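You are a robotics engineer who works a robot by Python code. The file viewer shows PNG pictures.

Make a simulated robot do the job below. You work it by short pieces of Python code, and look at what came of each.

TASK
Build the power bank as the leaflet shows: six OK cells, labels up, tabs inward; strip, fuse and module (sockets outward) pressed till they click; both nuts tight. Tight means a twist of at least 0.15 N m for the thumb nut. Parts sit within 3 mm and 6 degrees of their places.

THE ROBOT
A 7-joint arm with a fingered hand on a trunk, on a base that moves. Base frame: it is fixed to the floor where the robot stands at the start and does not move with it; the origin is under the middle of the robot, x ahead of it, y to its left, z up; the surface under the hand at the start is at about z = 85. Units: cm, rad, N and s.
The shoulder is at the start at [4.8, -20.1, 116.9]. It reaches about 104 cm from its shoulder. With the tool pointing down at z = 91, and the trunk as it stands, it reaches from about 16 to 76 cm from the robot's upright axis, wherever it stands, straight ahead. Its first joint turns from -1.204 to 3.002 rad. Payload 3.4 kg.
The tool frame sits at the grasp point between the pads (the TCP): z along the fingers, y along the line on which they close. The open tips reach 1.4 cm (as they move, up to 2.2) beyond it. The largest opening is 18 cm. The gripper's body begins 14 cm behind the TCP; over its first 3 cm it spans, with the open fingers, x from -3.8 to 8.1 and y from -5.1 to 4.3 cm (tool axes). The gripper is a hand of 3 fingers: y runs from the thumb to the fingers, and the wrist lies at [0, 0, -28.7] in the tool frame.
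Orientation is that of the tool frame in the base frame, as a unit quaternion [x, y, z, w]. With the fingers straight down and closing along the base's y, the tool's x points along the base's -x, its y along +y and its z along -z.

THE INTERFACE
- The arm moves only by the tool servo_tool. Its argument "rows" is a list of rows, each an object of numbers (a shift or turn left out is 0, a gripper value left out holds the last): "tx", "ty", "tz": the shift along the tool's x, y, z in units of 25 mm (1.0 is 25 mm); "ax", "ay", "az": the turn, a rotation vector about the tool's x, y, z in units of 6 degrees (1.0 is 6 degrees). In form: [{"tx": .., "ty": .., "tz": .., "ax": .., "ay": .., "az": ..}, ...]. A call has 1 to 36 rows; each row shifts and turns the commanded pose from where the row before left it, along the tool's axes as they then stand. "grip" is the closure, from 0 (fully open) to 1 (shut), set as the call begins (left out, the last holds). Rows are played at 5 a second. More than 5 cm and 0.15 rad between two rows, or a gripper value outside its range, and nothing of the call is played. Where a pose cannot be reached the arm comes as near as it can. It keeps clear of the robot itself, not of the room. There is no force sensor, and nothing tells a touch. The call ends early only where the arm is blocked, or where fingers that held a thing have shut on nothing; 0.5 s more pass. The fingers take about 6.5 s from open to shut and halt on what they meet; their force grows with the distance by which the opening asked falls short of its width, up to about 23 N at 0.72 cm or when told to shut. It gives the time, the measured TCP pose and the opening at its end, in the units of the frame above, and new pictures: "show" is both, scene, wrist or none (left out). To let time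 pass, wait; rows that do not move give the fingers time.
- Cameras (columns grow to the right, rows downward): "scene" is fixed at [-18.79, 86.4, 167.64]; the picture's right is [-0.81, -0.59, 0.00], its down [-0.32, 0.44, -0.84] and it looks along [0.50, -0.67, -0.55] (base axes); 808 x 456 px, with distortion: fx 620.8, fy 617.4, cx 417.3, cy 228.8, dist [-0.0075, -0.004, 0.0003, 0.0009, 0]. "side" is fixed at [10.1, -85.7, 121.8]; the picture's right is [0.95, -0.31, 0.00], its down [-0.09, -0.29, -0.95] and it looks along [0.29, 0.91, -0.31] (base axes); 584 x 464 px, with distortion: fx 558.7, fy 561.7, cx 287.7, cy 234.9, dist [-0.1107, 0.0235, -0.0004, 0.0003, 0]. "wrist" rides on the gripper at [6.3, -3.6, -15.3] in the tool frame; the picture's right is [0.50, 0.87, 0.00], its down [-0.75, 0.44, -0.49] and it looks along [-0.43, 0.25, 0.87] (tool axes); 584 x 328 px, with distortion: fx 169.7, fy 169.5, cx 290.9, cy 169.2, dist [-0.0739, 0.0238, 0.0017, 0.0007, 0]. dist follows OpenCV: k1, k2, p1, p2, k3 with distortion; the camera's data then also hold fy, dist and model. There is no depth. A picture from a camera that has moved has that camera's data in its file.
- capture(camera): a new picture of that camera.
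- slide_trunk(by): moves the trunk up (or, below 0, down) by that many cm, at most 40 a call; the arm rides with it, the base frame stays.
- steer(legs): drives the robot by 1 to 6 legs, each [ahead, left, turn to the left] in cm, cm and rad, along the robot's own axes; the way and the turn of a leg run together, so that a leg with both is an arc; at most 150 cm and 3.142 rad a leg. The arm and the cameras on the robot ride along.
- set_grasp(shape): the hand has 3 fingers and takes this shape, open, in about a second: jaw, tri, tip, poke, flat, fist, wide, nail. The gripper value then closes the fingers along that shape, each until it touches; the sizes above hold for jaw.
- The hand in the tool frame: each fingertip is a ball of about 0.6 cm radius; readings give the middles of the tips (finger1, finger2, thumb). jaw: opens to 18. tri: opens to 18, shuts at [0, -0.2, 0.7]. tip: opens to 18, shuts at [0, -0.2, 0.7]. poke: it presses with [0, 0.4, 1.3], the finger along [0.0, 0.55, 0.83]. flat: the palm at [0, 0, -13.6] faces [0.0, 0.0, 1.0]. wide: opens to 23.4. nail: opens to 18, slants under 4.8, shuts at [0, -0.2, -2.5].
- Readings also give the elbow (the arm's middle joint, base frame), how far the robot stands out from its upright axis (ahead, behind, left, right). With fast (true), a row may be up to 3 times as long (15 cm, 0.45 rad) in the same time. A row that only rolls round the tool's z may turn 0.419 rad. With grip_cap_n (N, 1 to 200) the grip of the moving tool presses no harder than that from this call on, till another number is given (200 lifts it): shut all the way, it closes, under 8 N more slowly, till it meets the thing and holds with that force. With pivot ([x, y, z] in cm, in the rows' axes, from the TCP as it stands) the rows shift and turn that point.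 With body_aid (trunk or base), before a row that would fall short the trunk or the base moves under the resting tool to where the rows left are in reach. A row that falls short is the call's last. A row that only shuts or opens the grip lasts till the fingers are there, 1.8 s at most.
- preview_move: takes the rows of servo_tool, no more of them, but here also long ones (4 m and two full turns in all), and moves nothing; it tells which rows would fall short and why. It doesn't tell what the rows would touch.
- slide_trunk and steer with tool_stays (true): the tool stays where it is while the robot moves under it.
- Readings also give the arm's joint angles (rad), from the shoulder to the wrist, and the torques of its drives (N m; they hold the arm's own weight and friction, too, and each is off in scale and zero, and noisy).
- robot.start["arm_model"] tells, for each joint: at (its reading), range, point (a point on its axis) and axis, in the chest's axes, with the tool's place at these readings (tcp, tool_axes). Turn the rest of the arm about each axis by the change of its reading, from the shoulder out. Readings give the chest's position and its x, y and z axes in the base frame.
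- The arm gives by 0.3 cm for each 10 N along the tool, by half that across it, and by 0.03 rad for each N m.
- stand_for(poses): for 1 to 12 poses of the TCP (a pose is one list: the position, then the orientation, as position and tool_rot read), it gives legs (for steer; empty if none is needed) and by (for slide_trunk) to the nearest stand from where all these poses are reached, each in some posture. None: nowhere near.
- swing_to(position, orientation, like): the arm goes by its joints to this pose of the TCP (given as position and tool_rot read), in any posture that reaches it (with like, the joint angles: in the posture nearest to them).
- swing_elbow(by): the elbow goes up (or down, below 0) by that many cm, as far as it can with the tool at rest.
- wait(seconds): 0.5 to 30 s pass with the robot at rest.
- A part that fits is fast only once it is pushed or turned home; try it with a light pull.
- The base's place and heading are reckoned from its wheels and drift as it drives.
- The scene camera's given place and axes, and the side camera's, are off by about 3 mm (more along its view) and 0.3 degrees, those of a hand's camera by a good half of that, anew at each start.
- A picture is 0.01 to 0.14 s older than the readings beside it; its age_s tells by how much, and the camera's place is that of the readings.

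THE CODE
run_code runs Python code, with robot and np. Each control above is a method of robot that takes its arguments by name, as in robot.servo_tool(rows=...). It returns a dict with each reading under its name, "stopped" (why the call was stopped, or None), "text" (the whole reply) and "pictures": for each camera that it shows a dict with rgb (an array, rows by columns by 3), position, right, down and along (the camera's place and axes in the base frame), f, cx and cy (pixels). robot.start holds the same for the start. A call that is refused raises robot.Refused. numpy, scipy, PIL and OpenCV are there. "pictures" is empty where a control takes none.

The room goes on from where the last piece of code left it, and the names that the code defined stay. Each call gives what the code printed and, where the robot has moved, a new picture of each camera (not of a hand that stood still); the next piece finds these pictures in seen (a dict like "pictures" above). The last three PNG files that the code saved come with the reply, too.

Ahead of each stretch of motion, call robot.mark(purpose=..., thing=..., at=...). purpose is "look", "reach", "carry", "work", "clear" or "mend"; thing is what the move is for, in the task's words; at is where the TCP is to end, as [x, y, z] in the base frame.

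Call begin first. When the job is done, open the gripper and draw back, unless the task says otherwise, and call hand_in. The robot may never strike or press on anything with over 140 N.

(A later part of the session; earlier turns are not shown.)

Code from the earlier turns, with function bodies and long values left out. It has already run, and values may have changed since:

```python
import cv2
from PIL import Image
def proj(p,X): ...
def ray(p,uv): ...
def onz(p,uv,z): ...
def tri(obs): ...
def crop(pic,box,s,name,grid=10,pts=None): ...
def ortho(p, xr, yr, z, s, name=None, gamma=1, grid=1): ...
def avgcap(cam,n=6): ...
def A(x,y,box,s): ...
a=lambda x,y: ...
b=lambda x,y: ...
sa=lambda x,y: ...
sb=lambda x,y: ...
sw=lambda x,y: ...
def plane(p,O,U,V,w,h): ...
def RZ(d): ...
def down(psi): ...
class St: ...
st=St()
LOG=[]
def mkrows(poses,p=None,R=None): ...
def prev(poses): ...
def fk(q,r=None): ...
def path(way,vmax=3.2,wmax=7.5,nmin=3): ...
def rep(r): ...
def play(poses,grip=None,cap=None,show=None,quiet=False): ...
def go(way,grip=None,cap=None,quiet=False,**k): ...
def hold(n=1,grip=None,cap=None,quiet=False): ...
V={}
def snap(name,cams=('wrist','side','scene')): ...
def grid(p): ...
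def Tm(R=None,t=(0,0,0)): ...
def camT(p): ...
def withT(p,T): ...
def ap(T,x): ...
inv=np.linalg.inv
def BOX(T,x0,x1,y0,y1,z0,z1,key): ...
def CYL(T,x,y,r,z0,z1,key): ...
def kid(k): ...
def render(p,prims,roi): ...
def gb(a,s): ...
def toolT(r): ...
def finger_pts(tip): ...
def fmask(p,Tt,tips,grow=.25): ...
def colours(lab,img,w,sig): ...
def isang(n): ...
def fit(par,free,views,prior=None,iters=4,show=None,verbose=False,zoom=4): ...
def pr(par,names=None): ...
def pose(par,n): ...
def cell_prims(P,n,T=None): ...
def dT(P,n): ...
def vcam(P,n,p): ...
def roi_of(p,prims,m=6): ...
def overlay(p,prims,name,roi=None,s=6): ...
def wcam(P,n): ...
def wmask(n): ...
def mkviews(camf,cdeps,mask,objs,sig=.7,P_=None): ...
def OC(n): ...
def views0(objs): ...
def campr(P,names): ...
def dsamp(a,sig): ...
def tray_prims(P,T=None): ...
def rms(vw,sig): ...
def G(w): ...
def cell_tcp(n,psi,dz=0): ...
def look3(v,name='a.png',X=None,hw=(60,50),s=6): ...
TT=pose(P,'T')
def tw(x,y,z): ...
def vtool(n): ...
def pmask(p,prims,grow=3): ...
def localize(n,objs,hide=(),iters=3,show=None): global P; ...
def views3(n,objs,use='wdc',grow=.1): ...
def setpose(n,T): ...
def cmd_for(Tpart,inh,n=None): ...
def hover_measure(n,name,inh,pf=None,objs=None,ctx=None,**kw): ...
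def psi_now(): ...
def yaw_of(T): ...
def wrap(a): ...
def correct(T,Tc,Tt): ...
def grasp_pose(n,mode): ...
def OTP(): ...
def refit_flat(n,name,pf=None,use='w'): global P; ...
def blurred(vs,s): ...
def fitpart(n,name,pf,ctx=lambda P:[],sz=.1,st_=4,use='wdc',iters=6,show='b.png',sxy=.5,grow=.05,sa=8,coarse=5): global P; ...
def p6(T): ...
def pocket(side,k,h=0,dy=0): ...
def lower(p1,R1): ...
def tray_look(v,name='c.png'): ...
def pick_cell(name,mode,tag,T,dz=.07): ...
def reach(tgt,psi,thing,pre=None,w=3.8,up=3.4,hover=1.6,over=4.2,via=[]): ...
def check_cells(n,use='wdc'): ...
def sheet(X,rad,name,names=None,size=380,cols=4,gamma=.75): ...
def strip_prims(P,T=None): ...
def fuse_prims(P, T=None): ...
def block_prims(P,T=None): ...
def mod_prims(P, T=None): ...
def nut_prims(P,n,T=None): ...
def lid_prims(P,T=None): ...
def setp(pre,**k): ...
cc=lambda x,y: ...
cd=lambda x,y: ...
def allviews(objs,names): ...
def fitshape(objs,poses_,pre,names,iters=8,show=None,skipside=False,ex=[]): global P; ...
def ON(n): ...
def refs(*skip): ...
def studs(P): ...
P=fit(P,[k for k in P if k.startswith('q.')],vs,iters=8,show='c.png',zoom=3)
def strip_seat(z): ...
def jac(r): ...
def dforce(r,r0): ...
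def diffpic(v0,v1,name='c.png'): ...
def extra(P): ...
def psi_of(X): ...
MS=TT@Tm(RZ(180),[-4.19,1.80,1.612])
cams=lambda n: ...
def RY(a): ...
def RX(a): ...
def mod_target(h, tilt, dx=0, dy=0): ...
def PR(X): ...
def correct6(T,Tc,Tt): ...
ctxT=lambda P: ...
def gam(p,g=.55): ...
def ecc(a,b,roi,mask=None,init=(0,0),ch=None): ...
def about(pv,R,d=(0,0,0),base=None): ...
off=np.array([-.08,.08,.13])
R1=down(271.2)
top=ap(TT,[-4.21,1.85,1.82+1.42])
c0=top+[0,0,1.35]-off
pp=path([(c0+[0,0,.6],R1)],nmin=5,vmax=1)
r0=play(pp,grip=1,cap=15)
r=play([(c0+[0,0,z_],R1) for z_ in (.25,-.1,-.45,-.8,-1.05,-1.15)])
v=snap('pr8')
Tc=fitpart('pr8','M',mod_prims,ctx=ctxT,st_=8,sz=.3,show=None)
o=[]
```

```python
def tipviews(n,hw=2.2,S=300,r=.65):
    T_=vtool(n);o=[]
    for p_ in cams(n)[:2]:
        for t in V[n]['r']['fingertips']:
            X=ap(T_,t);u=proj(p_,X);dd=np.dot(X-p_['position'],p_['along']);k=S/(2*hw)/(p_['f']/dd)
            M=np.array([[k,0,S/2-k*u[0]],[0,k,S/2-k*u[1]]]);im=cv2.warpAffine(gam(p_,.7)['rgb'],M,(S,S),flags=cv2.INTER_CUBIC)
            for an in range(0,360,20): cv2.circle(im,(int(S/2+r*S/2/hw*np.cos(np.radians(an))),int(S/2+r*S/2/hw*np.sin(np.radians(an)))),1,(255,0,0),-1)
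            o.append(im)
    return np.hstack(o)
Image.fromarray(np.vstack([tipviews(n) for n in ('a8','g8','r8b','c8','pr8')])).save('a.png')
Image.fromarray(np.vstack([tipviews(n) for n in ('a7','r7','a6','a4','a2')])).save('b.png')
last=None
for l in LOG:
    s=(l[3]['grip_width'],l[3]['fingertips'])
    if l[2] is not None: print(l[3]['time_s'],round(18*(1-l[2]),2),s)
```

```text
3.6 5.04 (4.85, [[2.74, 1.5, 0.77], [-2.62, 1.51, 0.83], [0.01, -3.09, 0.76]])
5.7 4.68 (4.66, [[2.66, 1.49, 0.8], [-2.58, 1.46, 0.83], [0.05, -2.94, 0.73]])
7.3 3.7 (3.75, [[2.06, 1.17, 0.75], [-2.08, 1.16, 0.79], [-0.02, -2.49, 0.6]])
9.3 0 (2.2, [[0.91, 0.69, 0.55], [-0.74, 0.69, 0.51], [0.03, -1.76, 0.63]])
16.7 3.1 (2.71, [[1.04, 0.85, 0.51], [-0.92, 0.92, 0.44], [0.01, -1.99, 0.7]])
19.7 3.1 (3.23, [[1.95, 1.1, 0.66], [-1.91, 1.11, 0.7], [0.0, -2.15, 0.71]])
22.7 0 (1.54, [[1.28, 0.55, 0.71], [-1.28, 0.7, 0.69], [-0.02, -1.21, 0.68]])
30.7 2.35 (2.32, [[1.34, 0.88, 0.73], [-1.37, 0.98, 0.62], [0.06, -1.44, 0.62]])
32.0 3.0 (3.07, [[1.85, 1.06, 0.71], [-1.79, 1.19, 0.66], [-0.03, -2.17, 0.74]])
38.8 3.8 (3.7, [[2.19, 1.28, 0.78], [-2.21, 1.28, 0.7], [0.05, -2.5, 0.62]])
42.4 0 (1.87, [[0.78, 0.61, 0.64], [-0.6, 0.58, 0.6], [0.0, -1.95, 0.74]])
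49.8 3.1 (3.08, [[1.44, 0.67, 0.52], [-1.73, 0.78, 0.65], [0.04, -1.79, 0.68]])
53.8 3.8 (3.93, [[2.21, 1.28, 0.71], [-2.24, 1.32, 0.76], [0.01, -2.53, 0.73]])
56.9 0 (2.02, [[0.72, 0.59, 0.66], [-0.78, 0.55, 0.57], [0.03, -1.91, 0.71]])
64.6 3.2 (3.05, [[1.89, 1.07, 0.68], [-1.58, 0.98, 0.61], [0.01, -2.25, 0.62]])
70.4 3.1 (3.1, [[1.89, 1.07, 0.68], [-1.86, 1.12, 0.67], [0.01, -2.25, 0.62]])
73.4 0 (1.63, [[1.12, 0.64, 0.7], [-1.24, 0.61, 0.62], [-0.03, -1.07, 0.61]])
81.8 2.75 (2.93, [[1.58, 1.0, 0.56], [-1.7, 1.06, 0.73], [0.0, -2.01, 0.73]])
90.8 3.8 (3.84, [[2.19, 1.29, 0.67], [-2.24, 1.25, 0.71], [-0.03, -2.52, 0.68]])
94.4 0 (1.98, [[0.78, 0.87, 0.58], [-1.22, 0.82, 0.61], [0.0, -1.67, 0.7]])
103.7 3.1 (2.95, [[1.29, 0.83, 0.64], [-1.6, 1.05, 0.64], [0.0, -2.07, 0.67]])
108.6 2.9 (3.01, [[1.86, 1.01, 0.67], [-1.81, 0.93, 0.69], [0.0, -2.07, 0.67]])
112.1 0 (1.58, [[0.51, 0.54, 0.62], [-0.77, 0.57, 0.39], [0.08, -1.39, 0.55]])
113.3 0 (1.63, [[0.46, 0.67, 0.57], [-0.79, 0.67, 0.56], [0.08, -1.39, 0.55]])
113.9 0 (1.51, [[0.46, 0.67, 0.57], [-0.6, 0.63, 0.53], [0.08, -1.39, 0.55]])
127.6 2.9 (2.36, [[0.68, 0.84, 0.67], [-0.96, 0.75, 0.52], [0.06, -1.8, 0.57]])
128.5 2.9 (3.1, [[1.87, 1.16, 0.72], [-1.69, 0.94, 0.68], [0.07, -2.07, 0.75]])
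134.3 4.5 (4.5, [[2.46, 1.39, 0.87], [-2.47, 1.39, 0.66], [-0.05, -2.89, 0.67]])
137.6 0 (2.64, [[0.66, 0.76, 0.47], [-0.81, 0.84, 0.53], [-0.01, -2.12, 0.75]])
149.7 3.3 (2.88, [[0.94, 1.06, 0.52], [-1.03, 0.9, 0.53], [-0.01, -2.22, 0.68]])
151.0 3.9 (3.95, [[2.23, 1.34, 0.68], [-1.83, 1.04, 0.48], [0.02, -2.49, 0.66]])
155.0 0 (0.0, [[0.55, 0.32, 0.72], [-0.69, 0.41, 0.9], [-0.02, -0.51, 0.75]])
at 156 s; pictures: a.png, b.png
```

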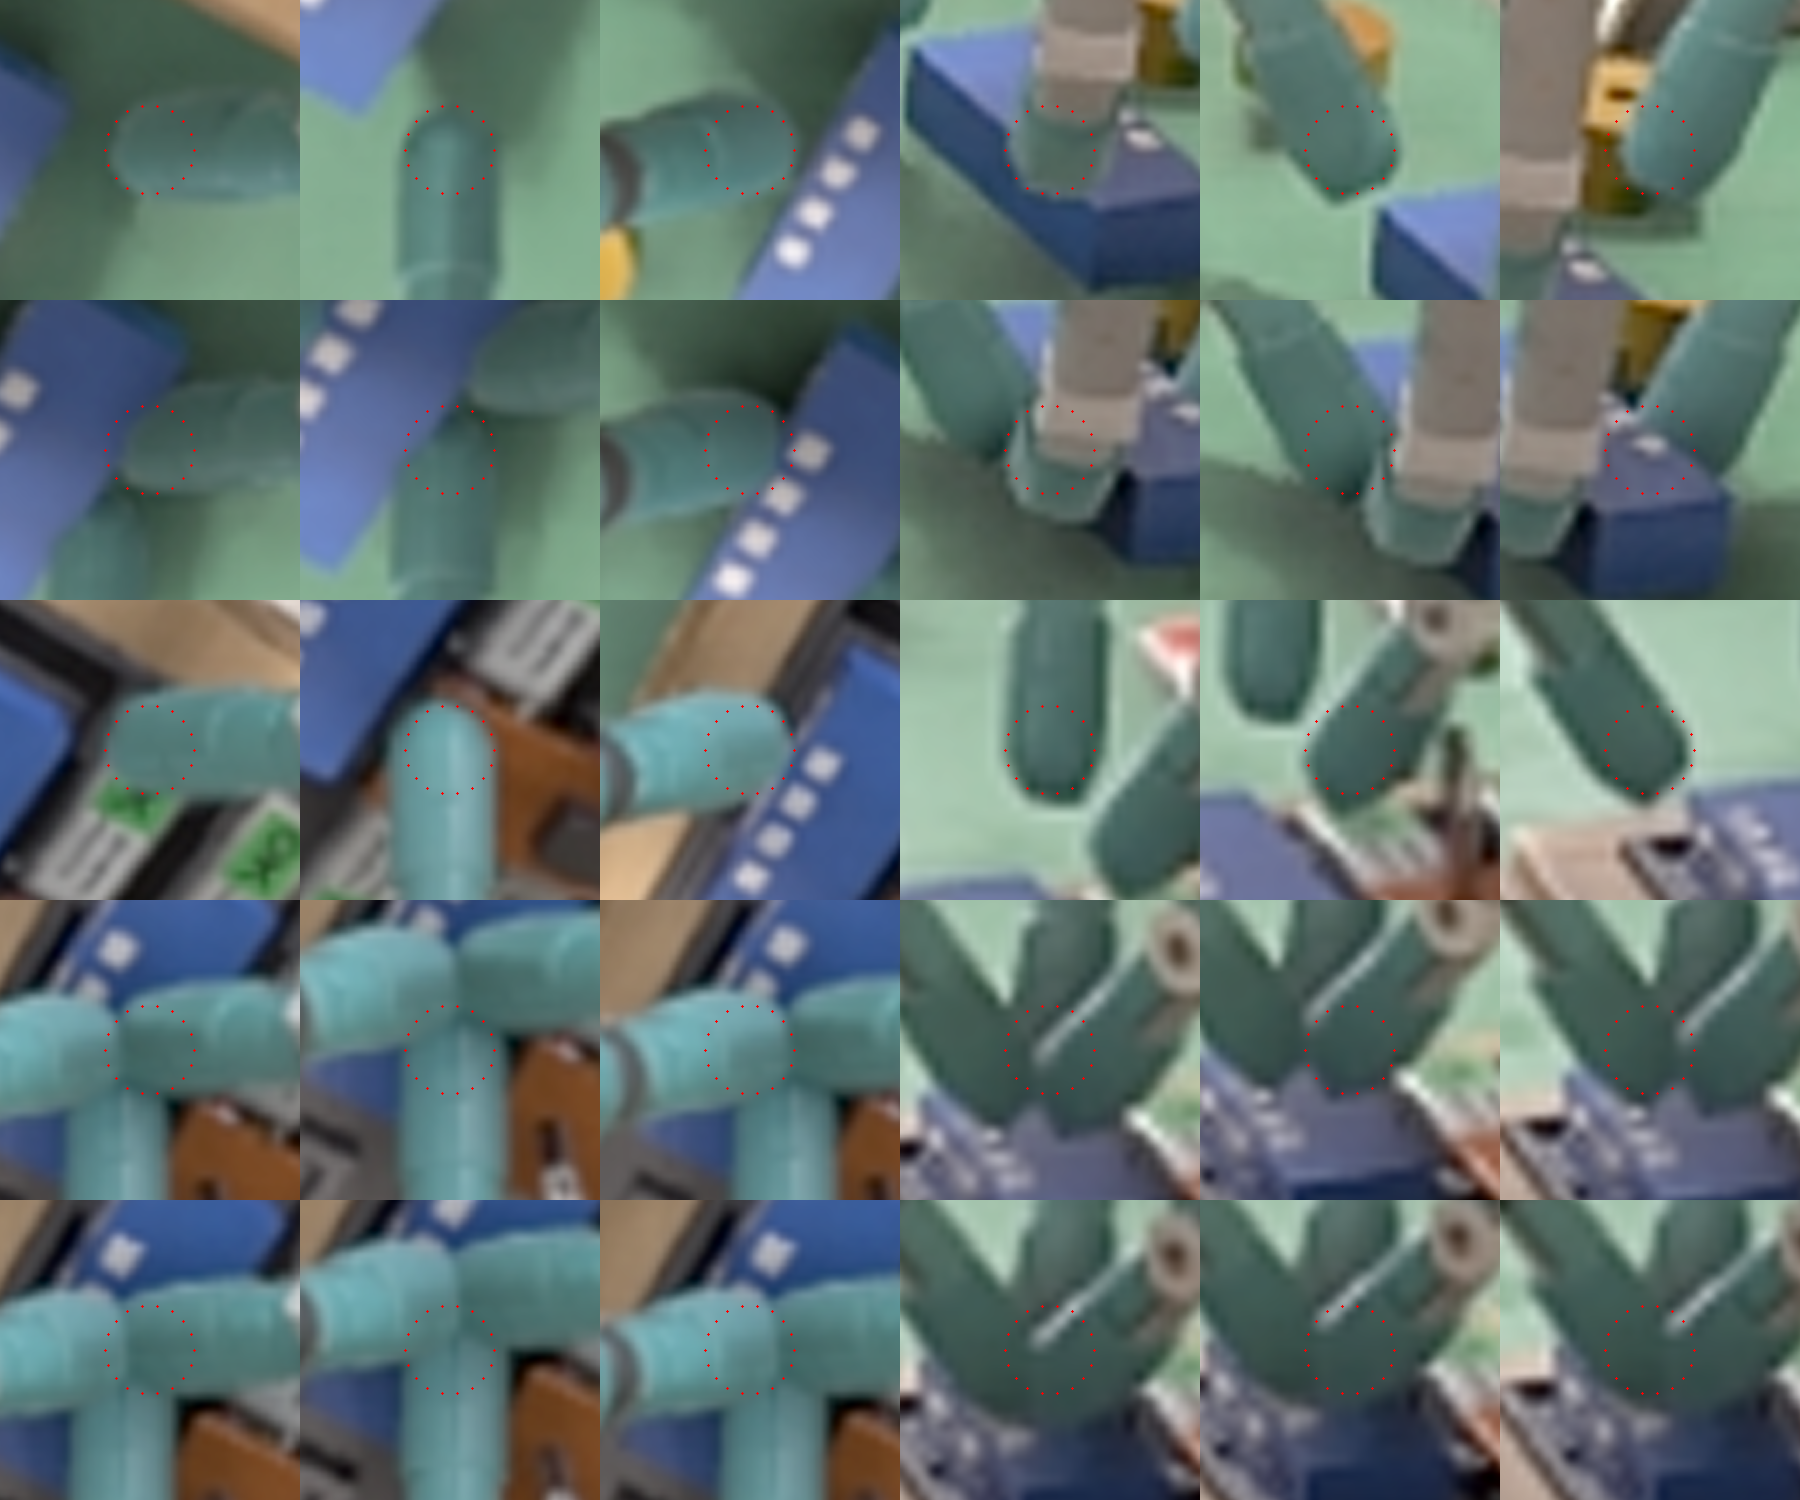

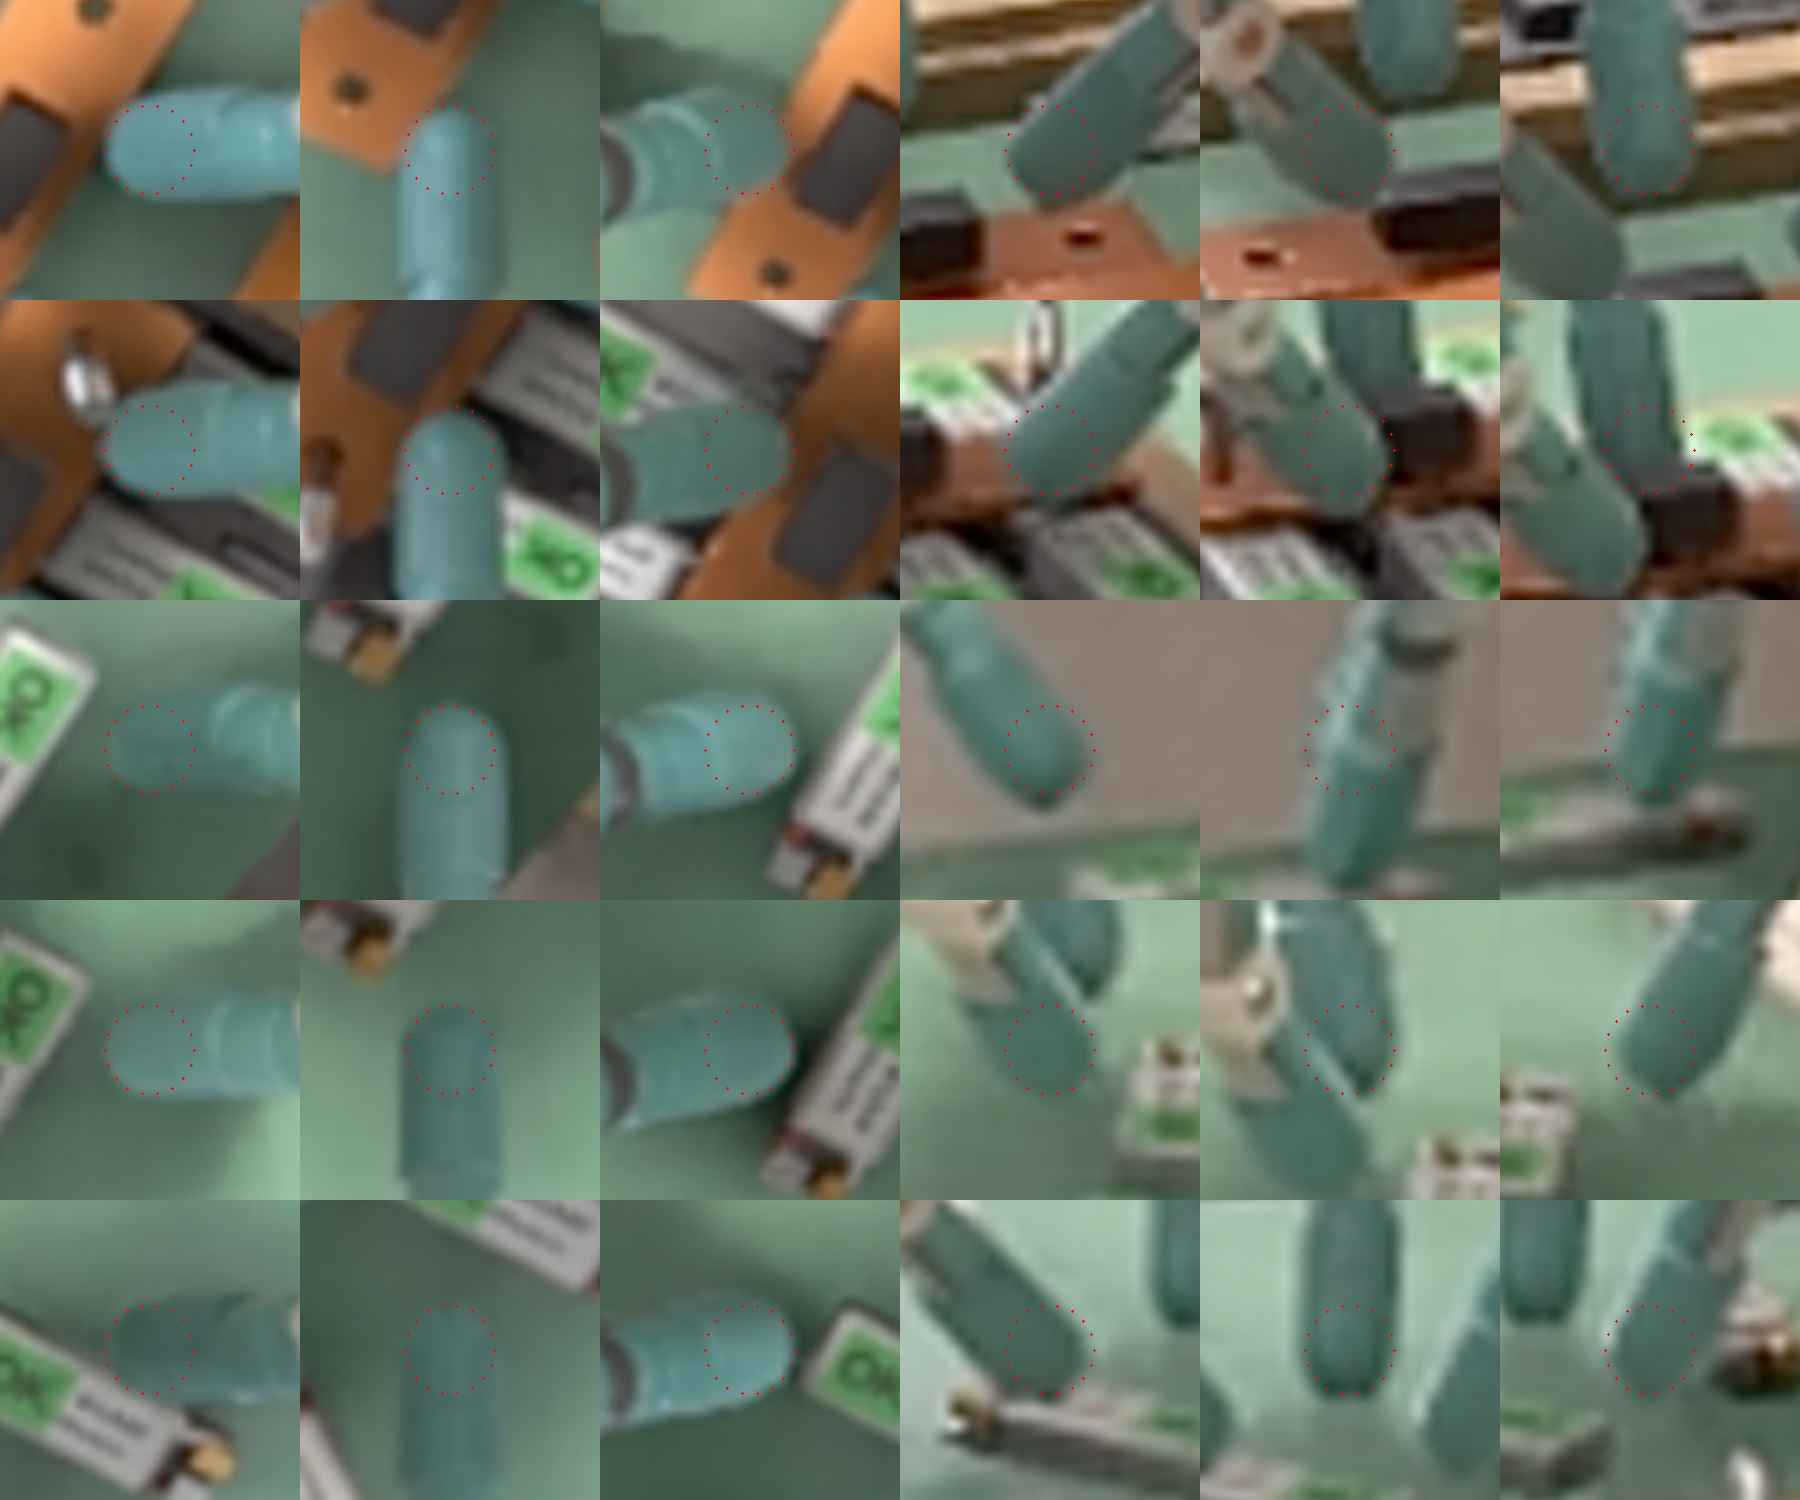

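```python
tg=ap(TT,[-4.97,2.2,3.63]);R2=down(211.2)
robot.mark(purpose='work',thing='module',at=np.round(tg,2).tolist())
play([(c0+[0,0,z_],R1) for z_ in (-.7,-.1,.4)],quiet=True)
r0=go([(tg-off+[0,0,1.25],R2)],grip=G(4.0),cap=15,wmax=8)
v=snap('u8');look3(v)
T=localize('u8',refs('M'),mod_prims(P));Tc=fitpart('u8','M',mod_prims,ctx=ctxT,st_=8,sz=.3,show=None);print(p6(inv(TT)@Tc))
print(' side near end',ecc(V['r8b']['side']['rgb'],v['side']['rgb'],(248,271,262,277),init=(0,.5)))
for t in r0['fingertips']: print(ap(inv(TT)@T,t))
```

```text
t 160.1 pos [30.94, -0.31, 90.08] err [-0.053 -0.007  0.405] rot err [-0.141  0.08  -0.097] w 4.05 stop None
   tips [[2.27, 1.32, 0.72], [-2.32, 1.27, 0.75], [0.03, -2.72, 0.69]] q [2.023, 0.422, -1.855, 2.22, -1.386, 1.279, -0.389] tau [17.79, 0.99, 7.97, -1.52, 0.7, -0.16, 0.0]
u8.x=-0.181(0.004)  u8.y=0.020(0.005)  u8.z=0.028(0.010)  u8.rx=-0.061(0.025)  u8.ry=-0.099(0.025)  u8.rz=0.140(0.013)
tool [30.897 -0.201 89.921] minus cmd [-0.096  0.102  0.247]
M.x=31.675(0.024)  M.y=-0.563(0.019)  M.z=86.680(0.023)  M.a=180.889(0.300)  M.rx=-1.715(0.571)  M.ry=-2.055(0.919)
xyz [-4.216  1.844  1.755] yaw 179.7 roll,pitch [-1.7 -2.1]
 side near end (array([0.64, 0.73]), 0.963)
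[-2.359  2.218  4.277]
[-6.354 -0.043  4.252]
[-6.325  4.588  4.301]
at 160 s; pictures: scene, wrist, side, a.png
```

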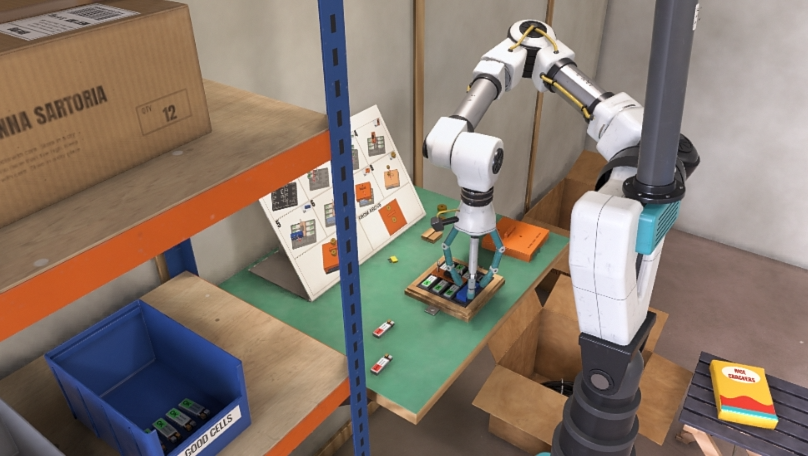

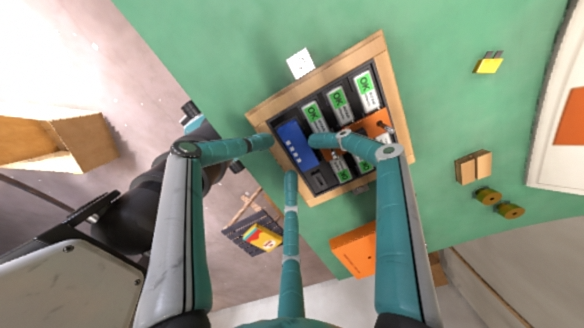

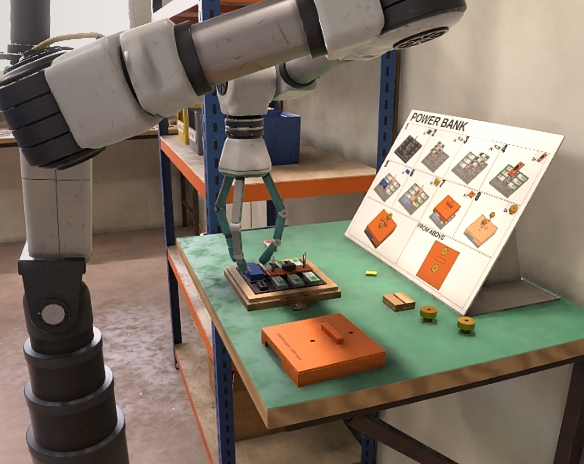

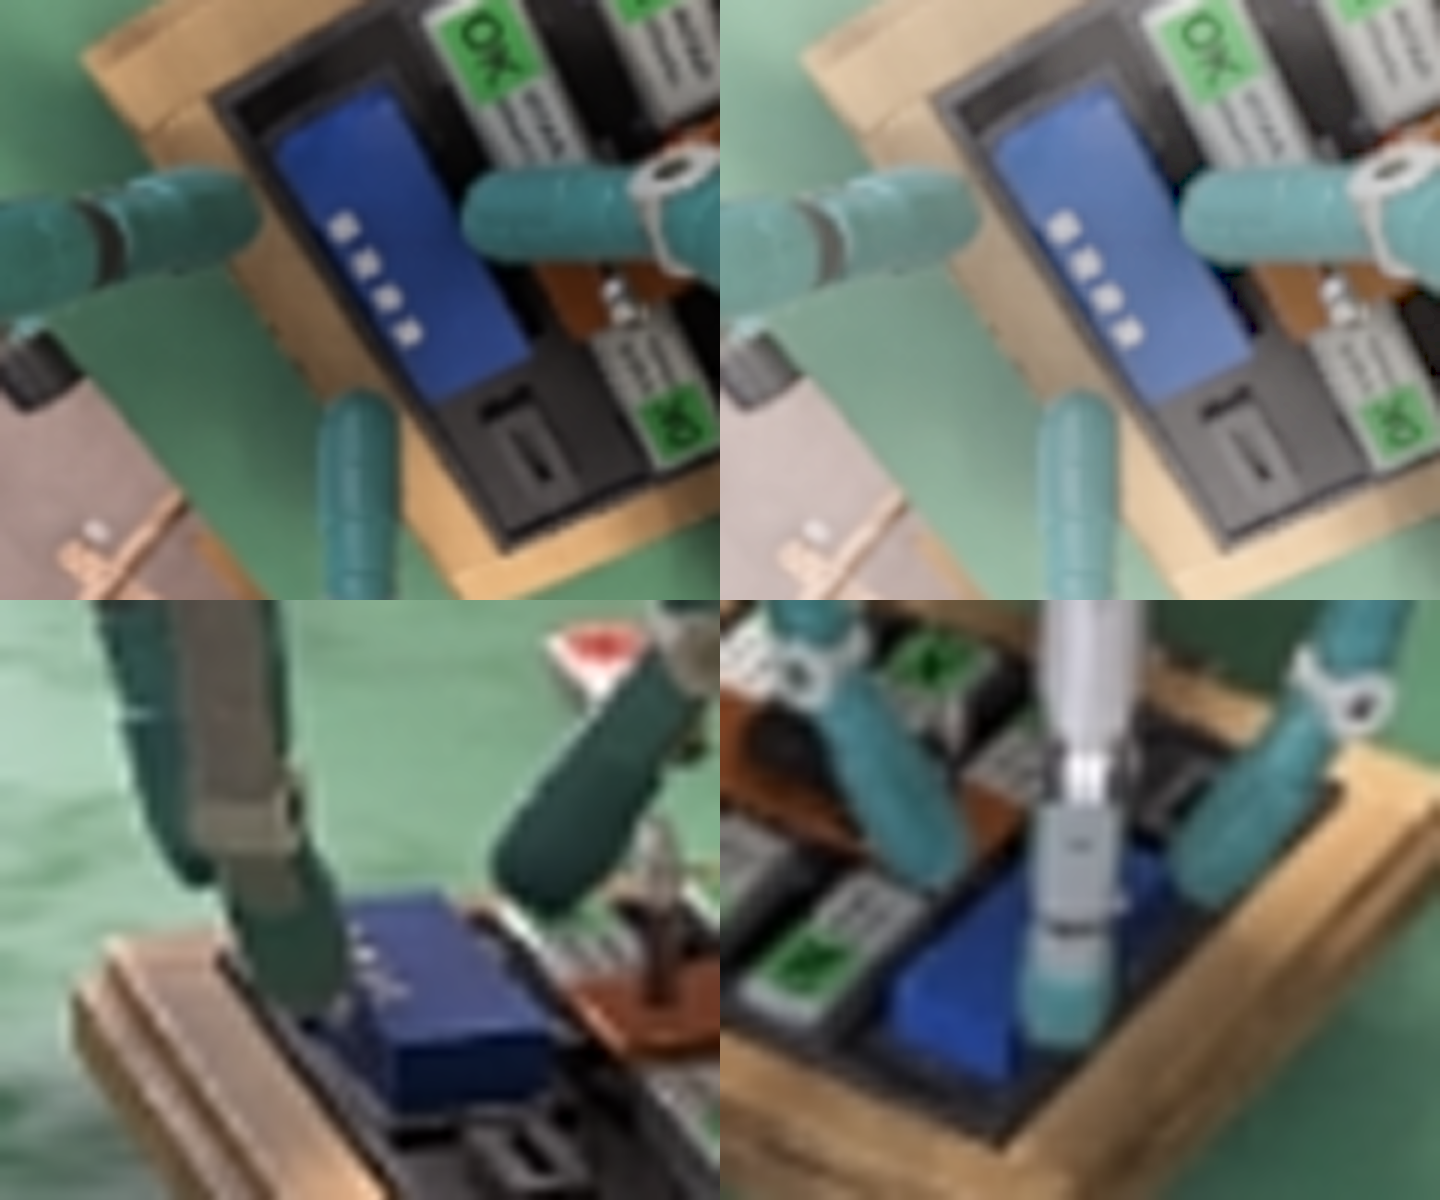

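```python
v['side']=avgcap('side',10);v['scene']=avgcap('scene',10)
o=[];Tseat=MS.copy()
for n in ('r8b','pr8','u8'):
    w_,d_,c_=cams(n);row=[]
    for p_,roi in ((d_,(238,258,268,286)),(c_,(452,276,482,306))):
        im=crop(gam(p_,.6),roi,20,'a.png',grid=5)
        q=proj(p_,ap(Tseat,np.array([[1.1,2.8,1.418],[-1.1,2.8,1.418],[-1.1,-2.8,1.418],[1.1,-2.8,1.418]])))
        cv2.polylines(im,[((q-roi[:2]+.5)*20).astype(np.int32)],True,(255,0,0),1);row.append(im)
    o.append(np.vstack(row))
Image.fromarray(np.hstack(o)).save('a.png')
np.set_printoptions(linewidth=200)
for n in ('r8b','c8','pr8','u8'):
    im=V[n]['side']['rgb'].astype(float);print(n,'near',im[269:278,254:259].mean(1).mean(1).round(),'far',im[259:267,249:252].mean(1).mean(1).round())
for n in ('r8b','c8','pr8','u8'):
    im=V[n]['scene']['rgb'].astype(float);print(n,im[288:303,459,2].round())
```

```text
r8b near [93. 94. 94. 98. 72. 25. 27. 26. 24.] far [148. 140. 137.  92. 101. 102.  99.  98.]
c8 near [68. 68. 68. 69. 54. 24. 25. 24. 23.] far [42. 41. 39. 38. 38. 49. 63. 78.]
pr8 near [29. 28. 31. 31. 32. 31. 25. 24. 22.] far [50. 45. 44. 46. 41. 40. 37. 35.]
u8 near [93. 94. 95. 95. 99. 54. 24. 25. 24.] far [149. 138. 144. 127.  96. 101. 100.  94.]
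r8b [ 50.  48.  70.  98. 109. 116. 123. 132. 135. 133. 123.  99.  81.  57.  32.]
c8 [ 38.  42.  64.  91.  98. 103. 115. 134. 143. 142. 131. 109.  89.  58.  39.]
pr8 [ 66.  39.  42.  69.  88.  96. 105. 125. 140. 140. 129. 109.  83.  52.  40.]
u8 [ 44.  41.  54. 103. 115. 119. 126. 139. 144. 143. 132. 104.  83.  58.  35.]
at 160 s; pictures: a.png
```

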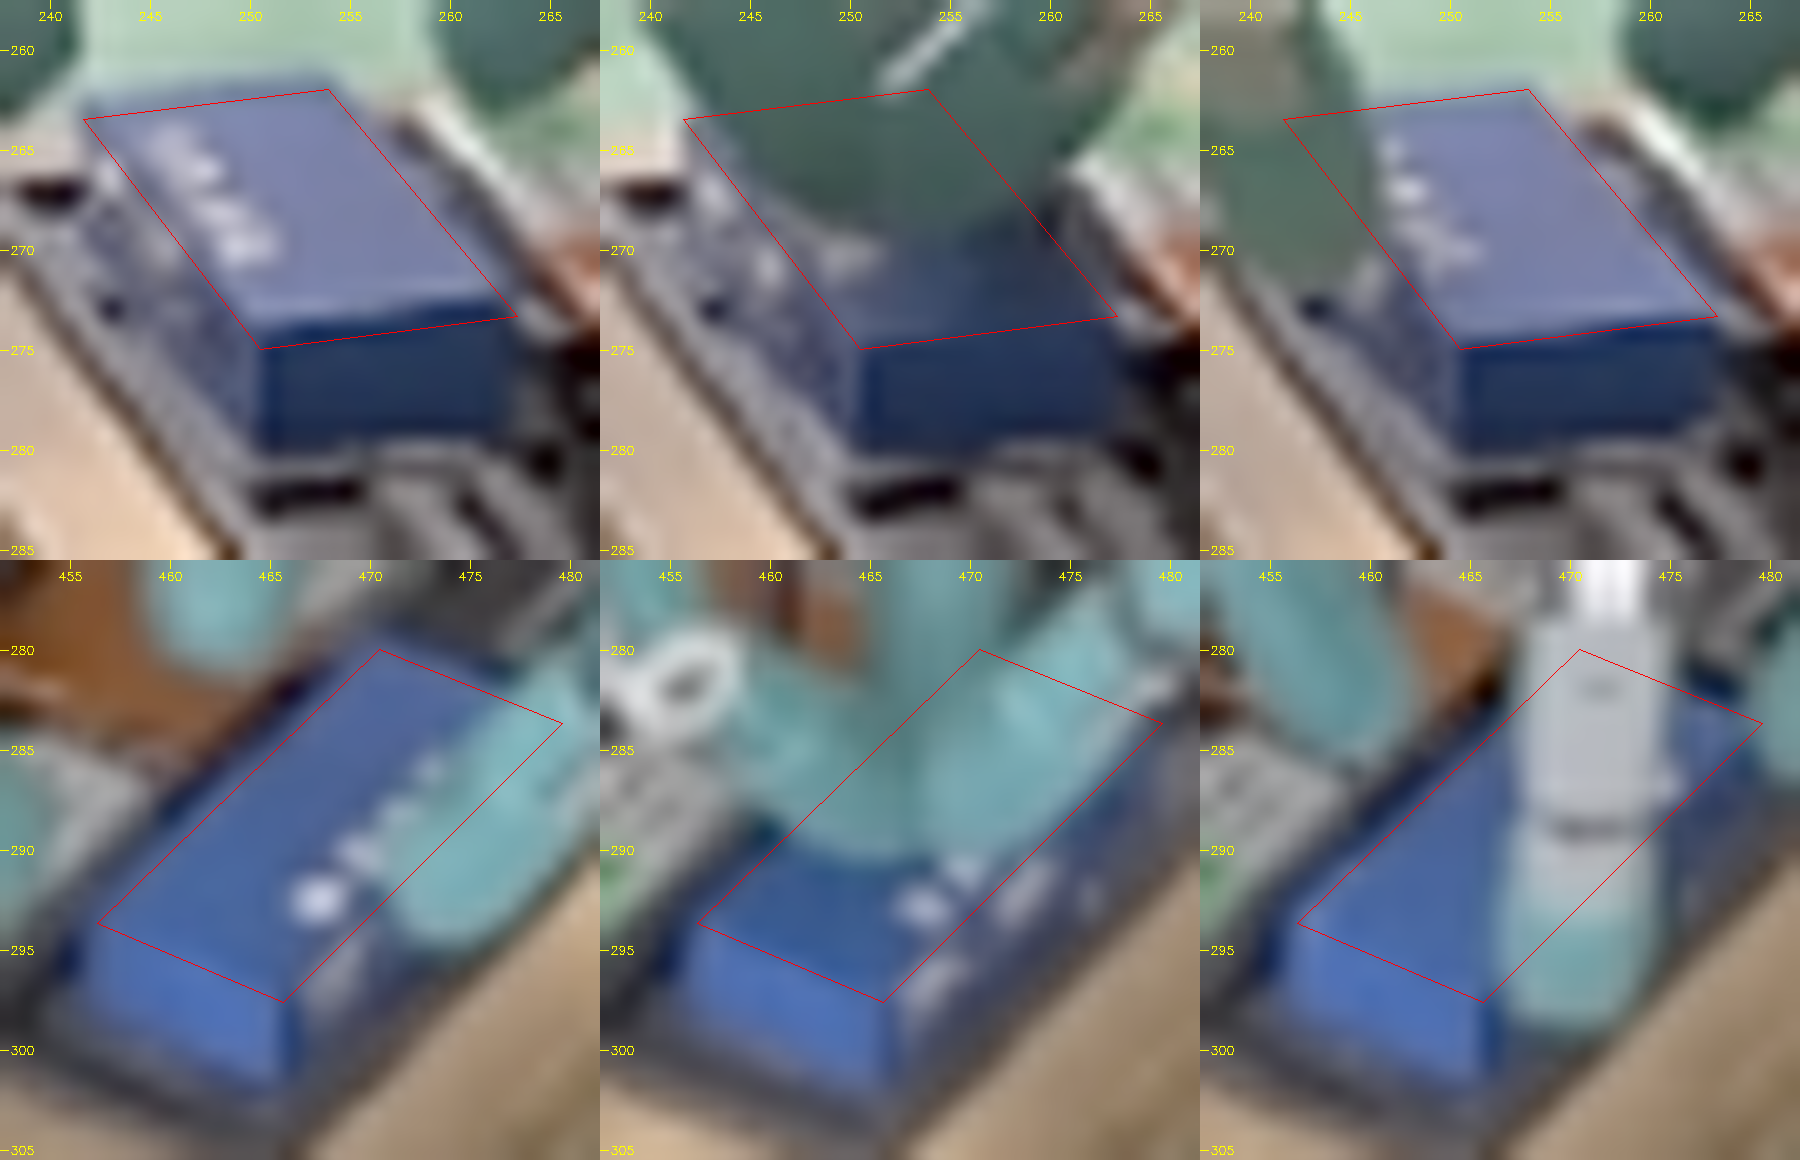

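```python
offm=T[:3,3]-st.p
r=lower(tg-offm,R2);print(100*dforce(r,r0))
r1=hold(1,grip=1,cap=7);print(100*dforce(r1,r0));v0=snap('ug8')
pn=st.p.copy()
r=play([(pn+[0,0,z_],R2) for z_ in (.12,.25,.35)]);print(100*dforce(r,r0))
v=snap('up8');look3(v);diffpic(V['u8'],v)
```

```text
t 161.8 pos [31.03, -0.39, 88.56] err [ 0.021 -0.065  0.252] rot err [-0.141  0.08  -0.097] w 4.05 stop None
   tips [[2.19, 1.23, 0.75], [-2.32, 1.27, 0.75], [0.03, -2.72, 0.69]] q [1.998, 0.415, -1.876, 2.224, -1.422, 1.265, -0.377] tau [17.18, 1.36, 7.84, -2.15, 0.56, -0.17, -0.08]
[ 0.595  0.156 -0.669]
t 163.7 pos [31.04, -0.38, 88.54] err [ 0.031 -0.055  0.232] rot err [-0.141  0.08   0.014] w 2.43 stop None
   tips [[1.96, 1.19, 0.77], [-1.25, 0.58, 0.58], [-0.02, -1.42, 0.63]] q [1.998, 0.415, -1.876, 2.222, -1.422, 1.265, -0.377] tau [18.09, 0.89, 8.07, -1.54, 0.57, 0.15, 0.0]
[ 0.592 -0.93   0.655]
t 164.9 pos [30.88, -0.36, 88.85] err [-0.129 -0.035  0.192] rot err [-0.141  0.08  -0.097] w 2.38 stop None
   tips [[2.08, 1.1, 0.72], [-1.25, 0.58, 0.58], [-0.02, -1.42, 0.63]] q [2.002, 0.417, -1.871, 2.222, -1.415, 1.269, -0.379] tau [18.85, 0.71, 8.88, -2.23, 0.81, -0.27, 0.02]
[0.459 0.531 3.181]
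at 165 s; pictures: scene, wrist, side, a.png, c.png
```

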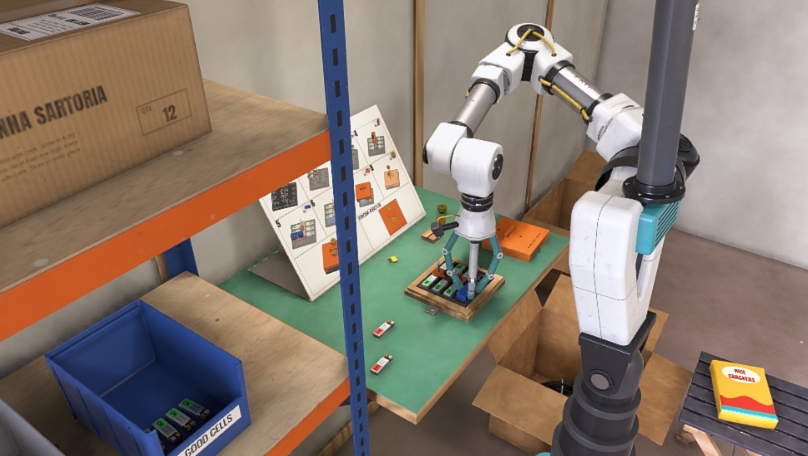

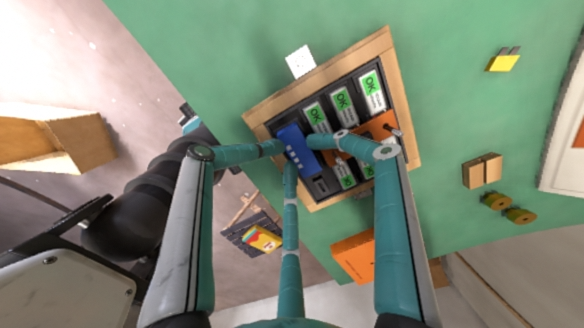

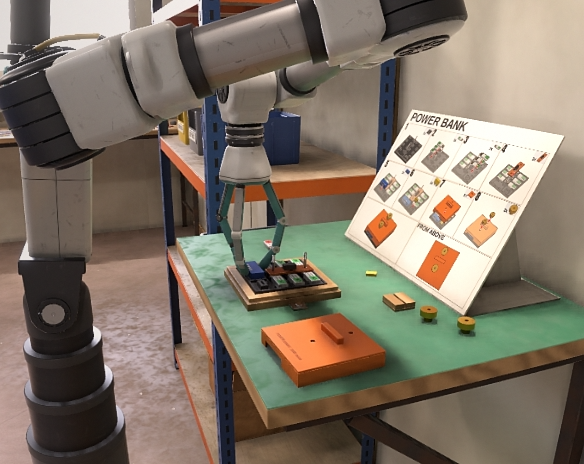

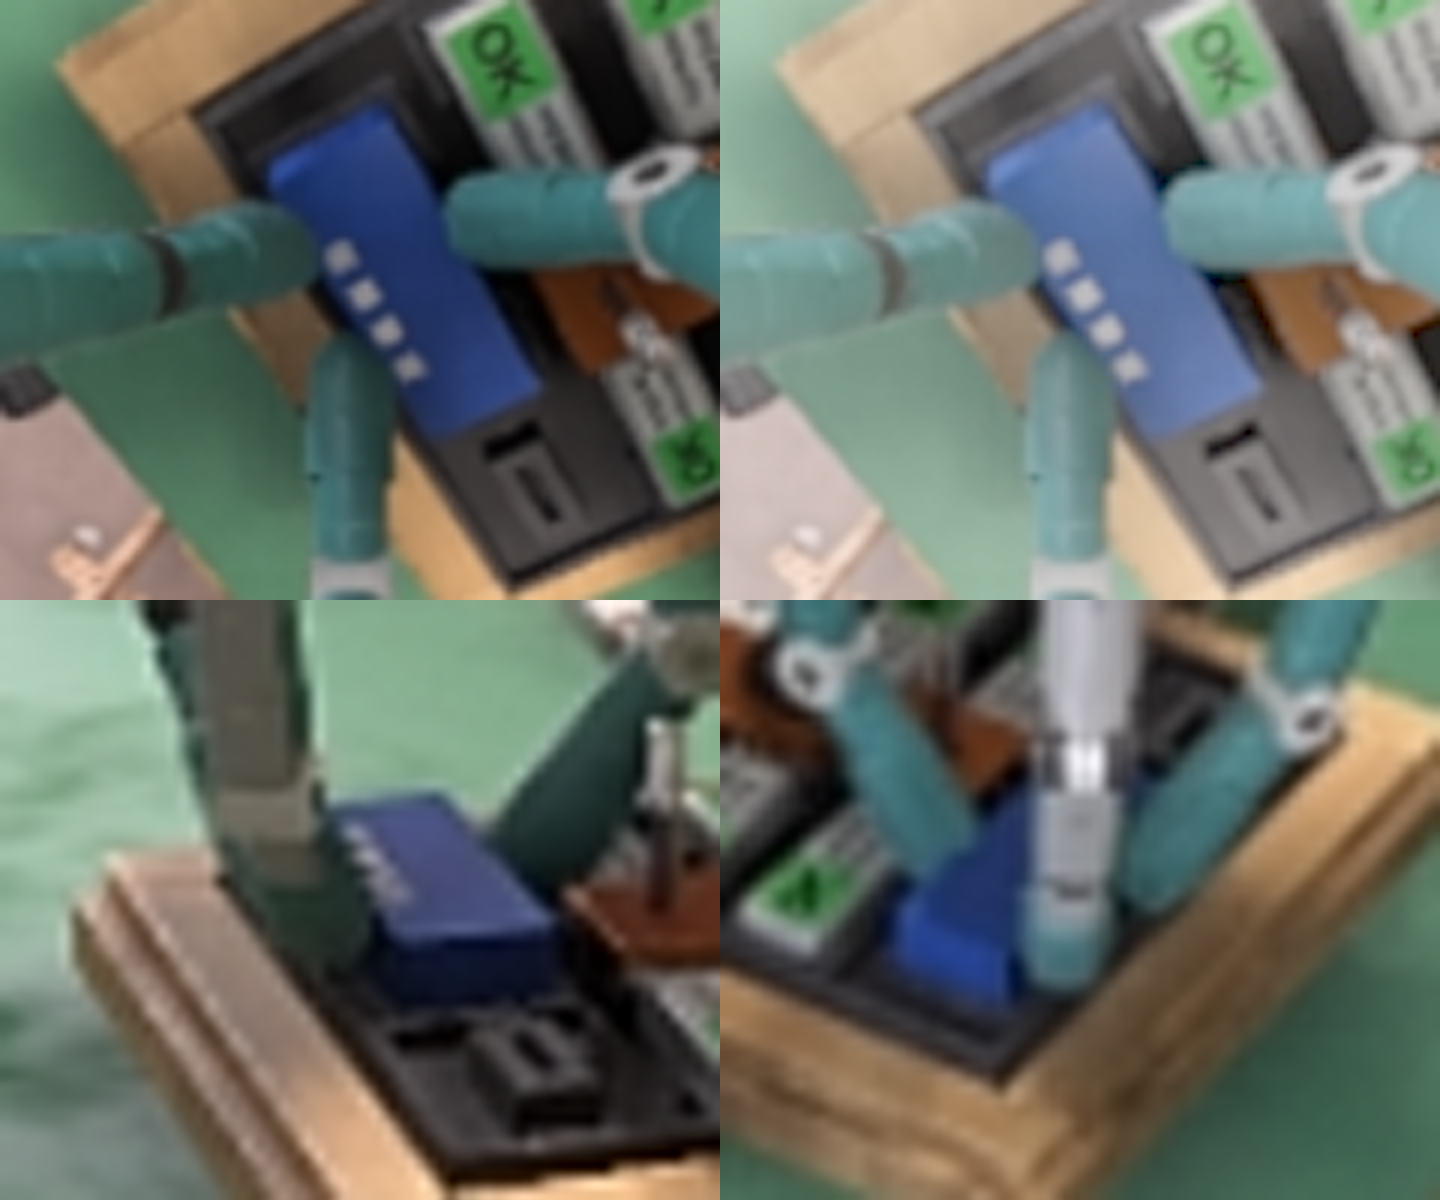

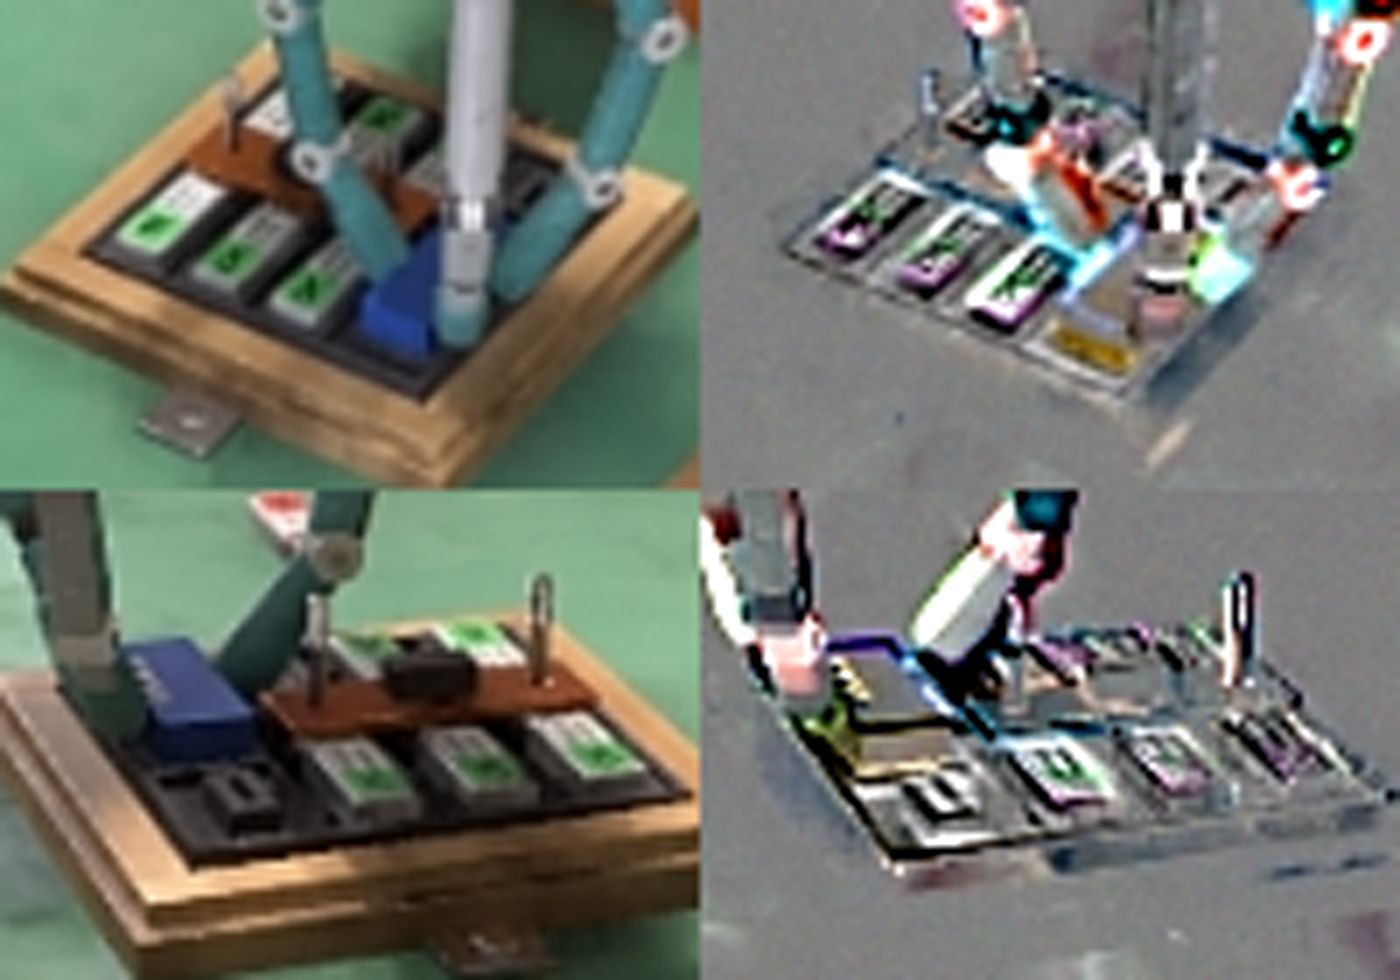

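```python
play([(pn+[0,0,z_],R2) for z_ in (.15,-.05,-.1)])
robot.mark(purpose='clear',thing='module',at=np.round(pn+[0,0,4],2).tolist())
r=hold(1,grip=G(3.9),cap=15);print(100*dforce(r,r0))
v=snap('ur8');look3(v);diffpic(V['u8'],v)
```

```text
t 165.6 pos [30.93, -0.38, 88.53] err [-0.079 -0.055  0.322] rot err [-0.141  0.08  -0.097] w 2.49 stop None
   tips [[2.08, 1.1, 0.72], [-1.34, 0.5, 0.48], [-0.02, -1.42, 0.63]] q [1.997, 0.417, -1.874, 2.222, -1.424, 1.265, -0.377] tau [17.89, 1.46, 8.09, -1.91, 0.34, -0.07, -0.01]
t 167.3 pos [30.78, -0.19, 88.38] err [-0.229  0.135  0.172] rot err [-0.11  -0.031 -0.097] w 4.11 stop None
   tips [[2.38, 1.39, 0.65], [-2.23, 1.28, 0.74], [0.06, -2.57, 0.77]] q [1.997, 0.415, -1.874, 2.224, -1.426, 1.265, -0.374] tau [18.6, 1.2, 7.36, -2.78, -0.36, 0.06, 0.01]
[ 3.393 -0.216 -2.153]
at 167 s; pictures: scene, wrist, side, a.png, c.png
```

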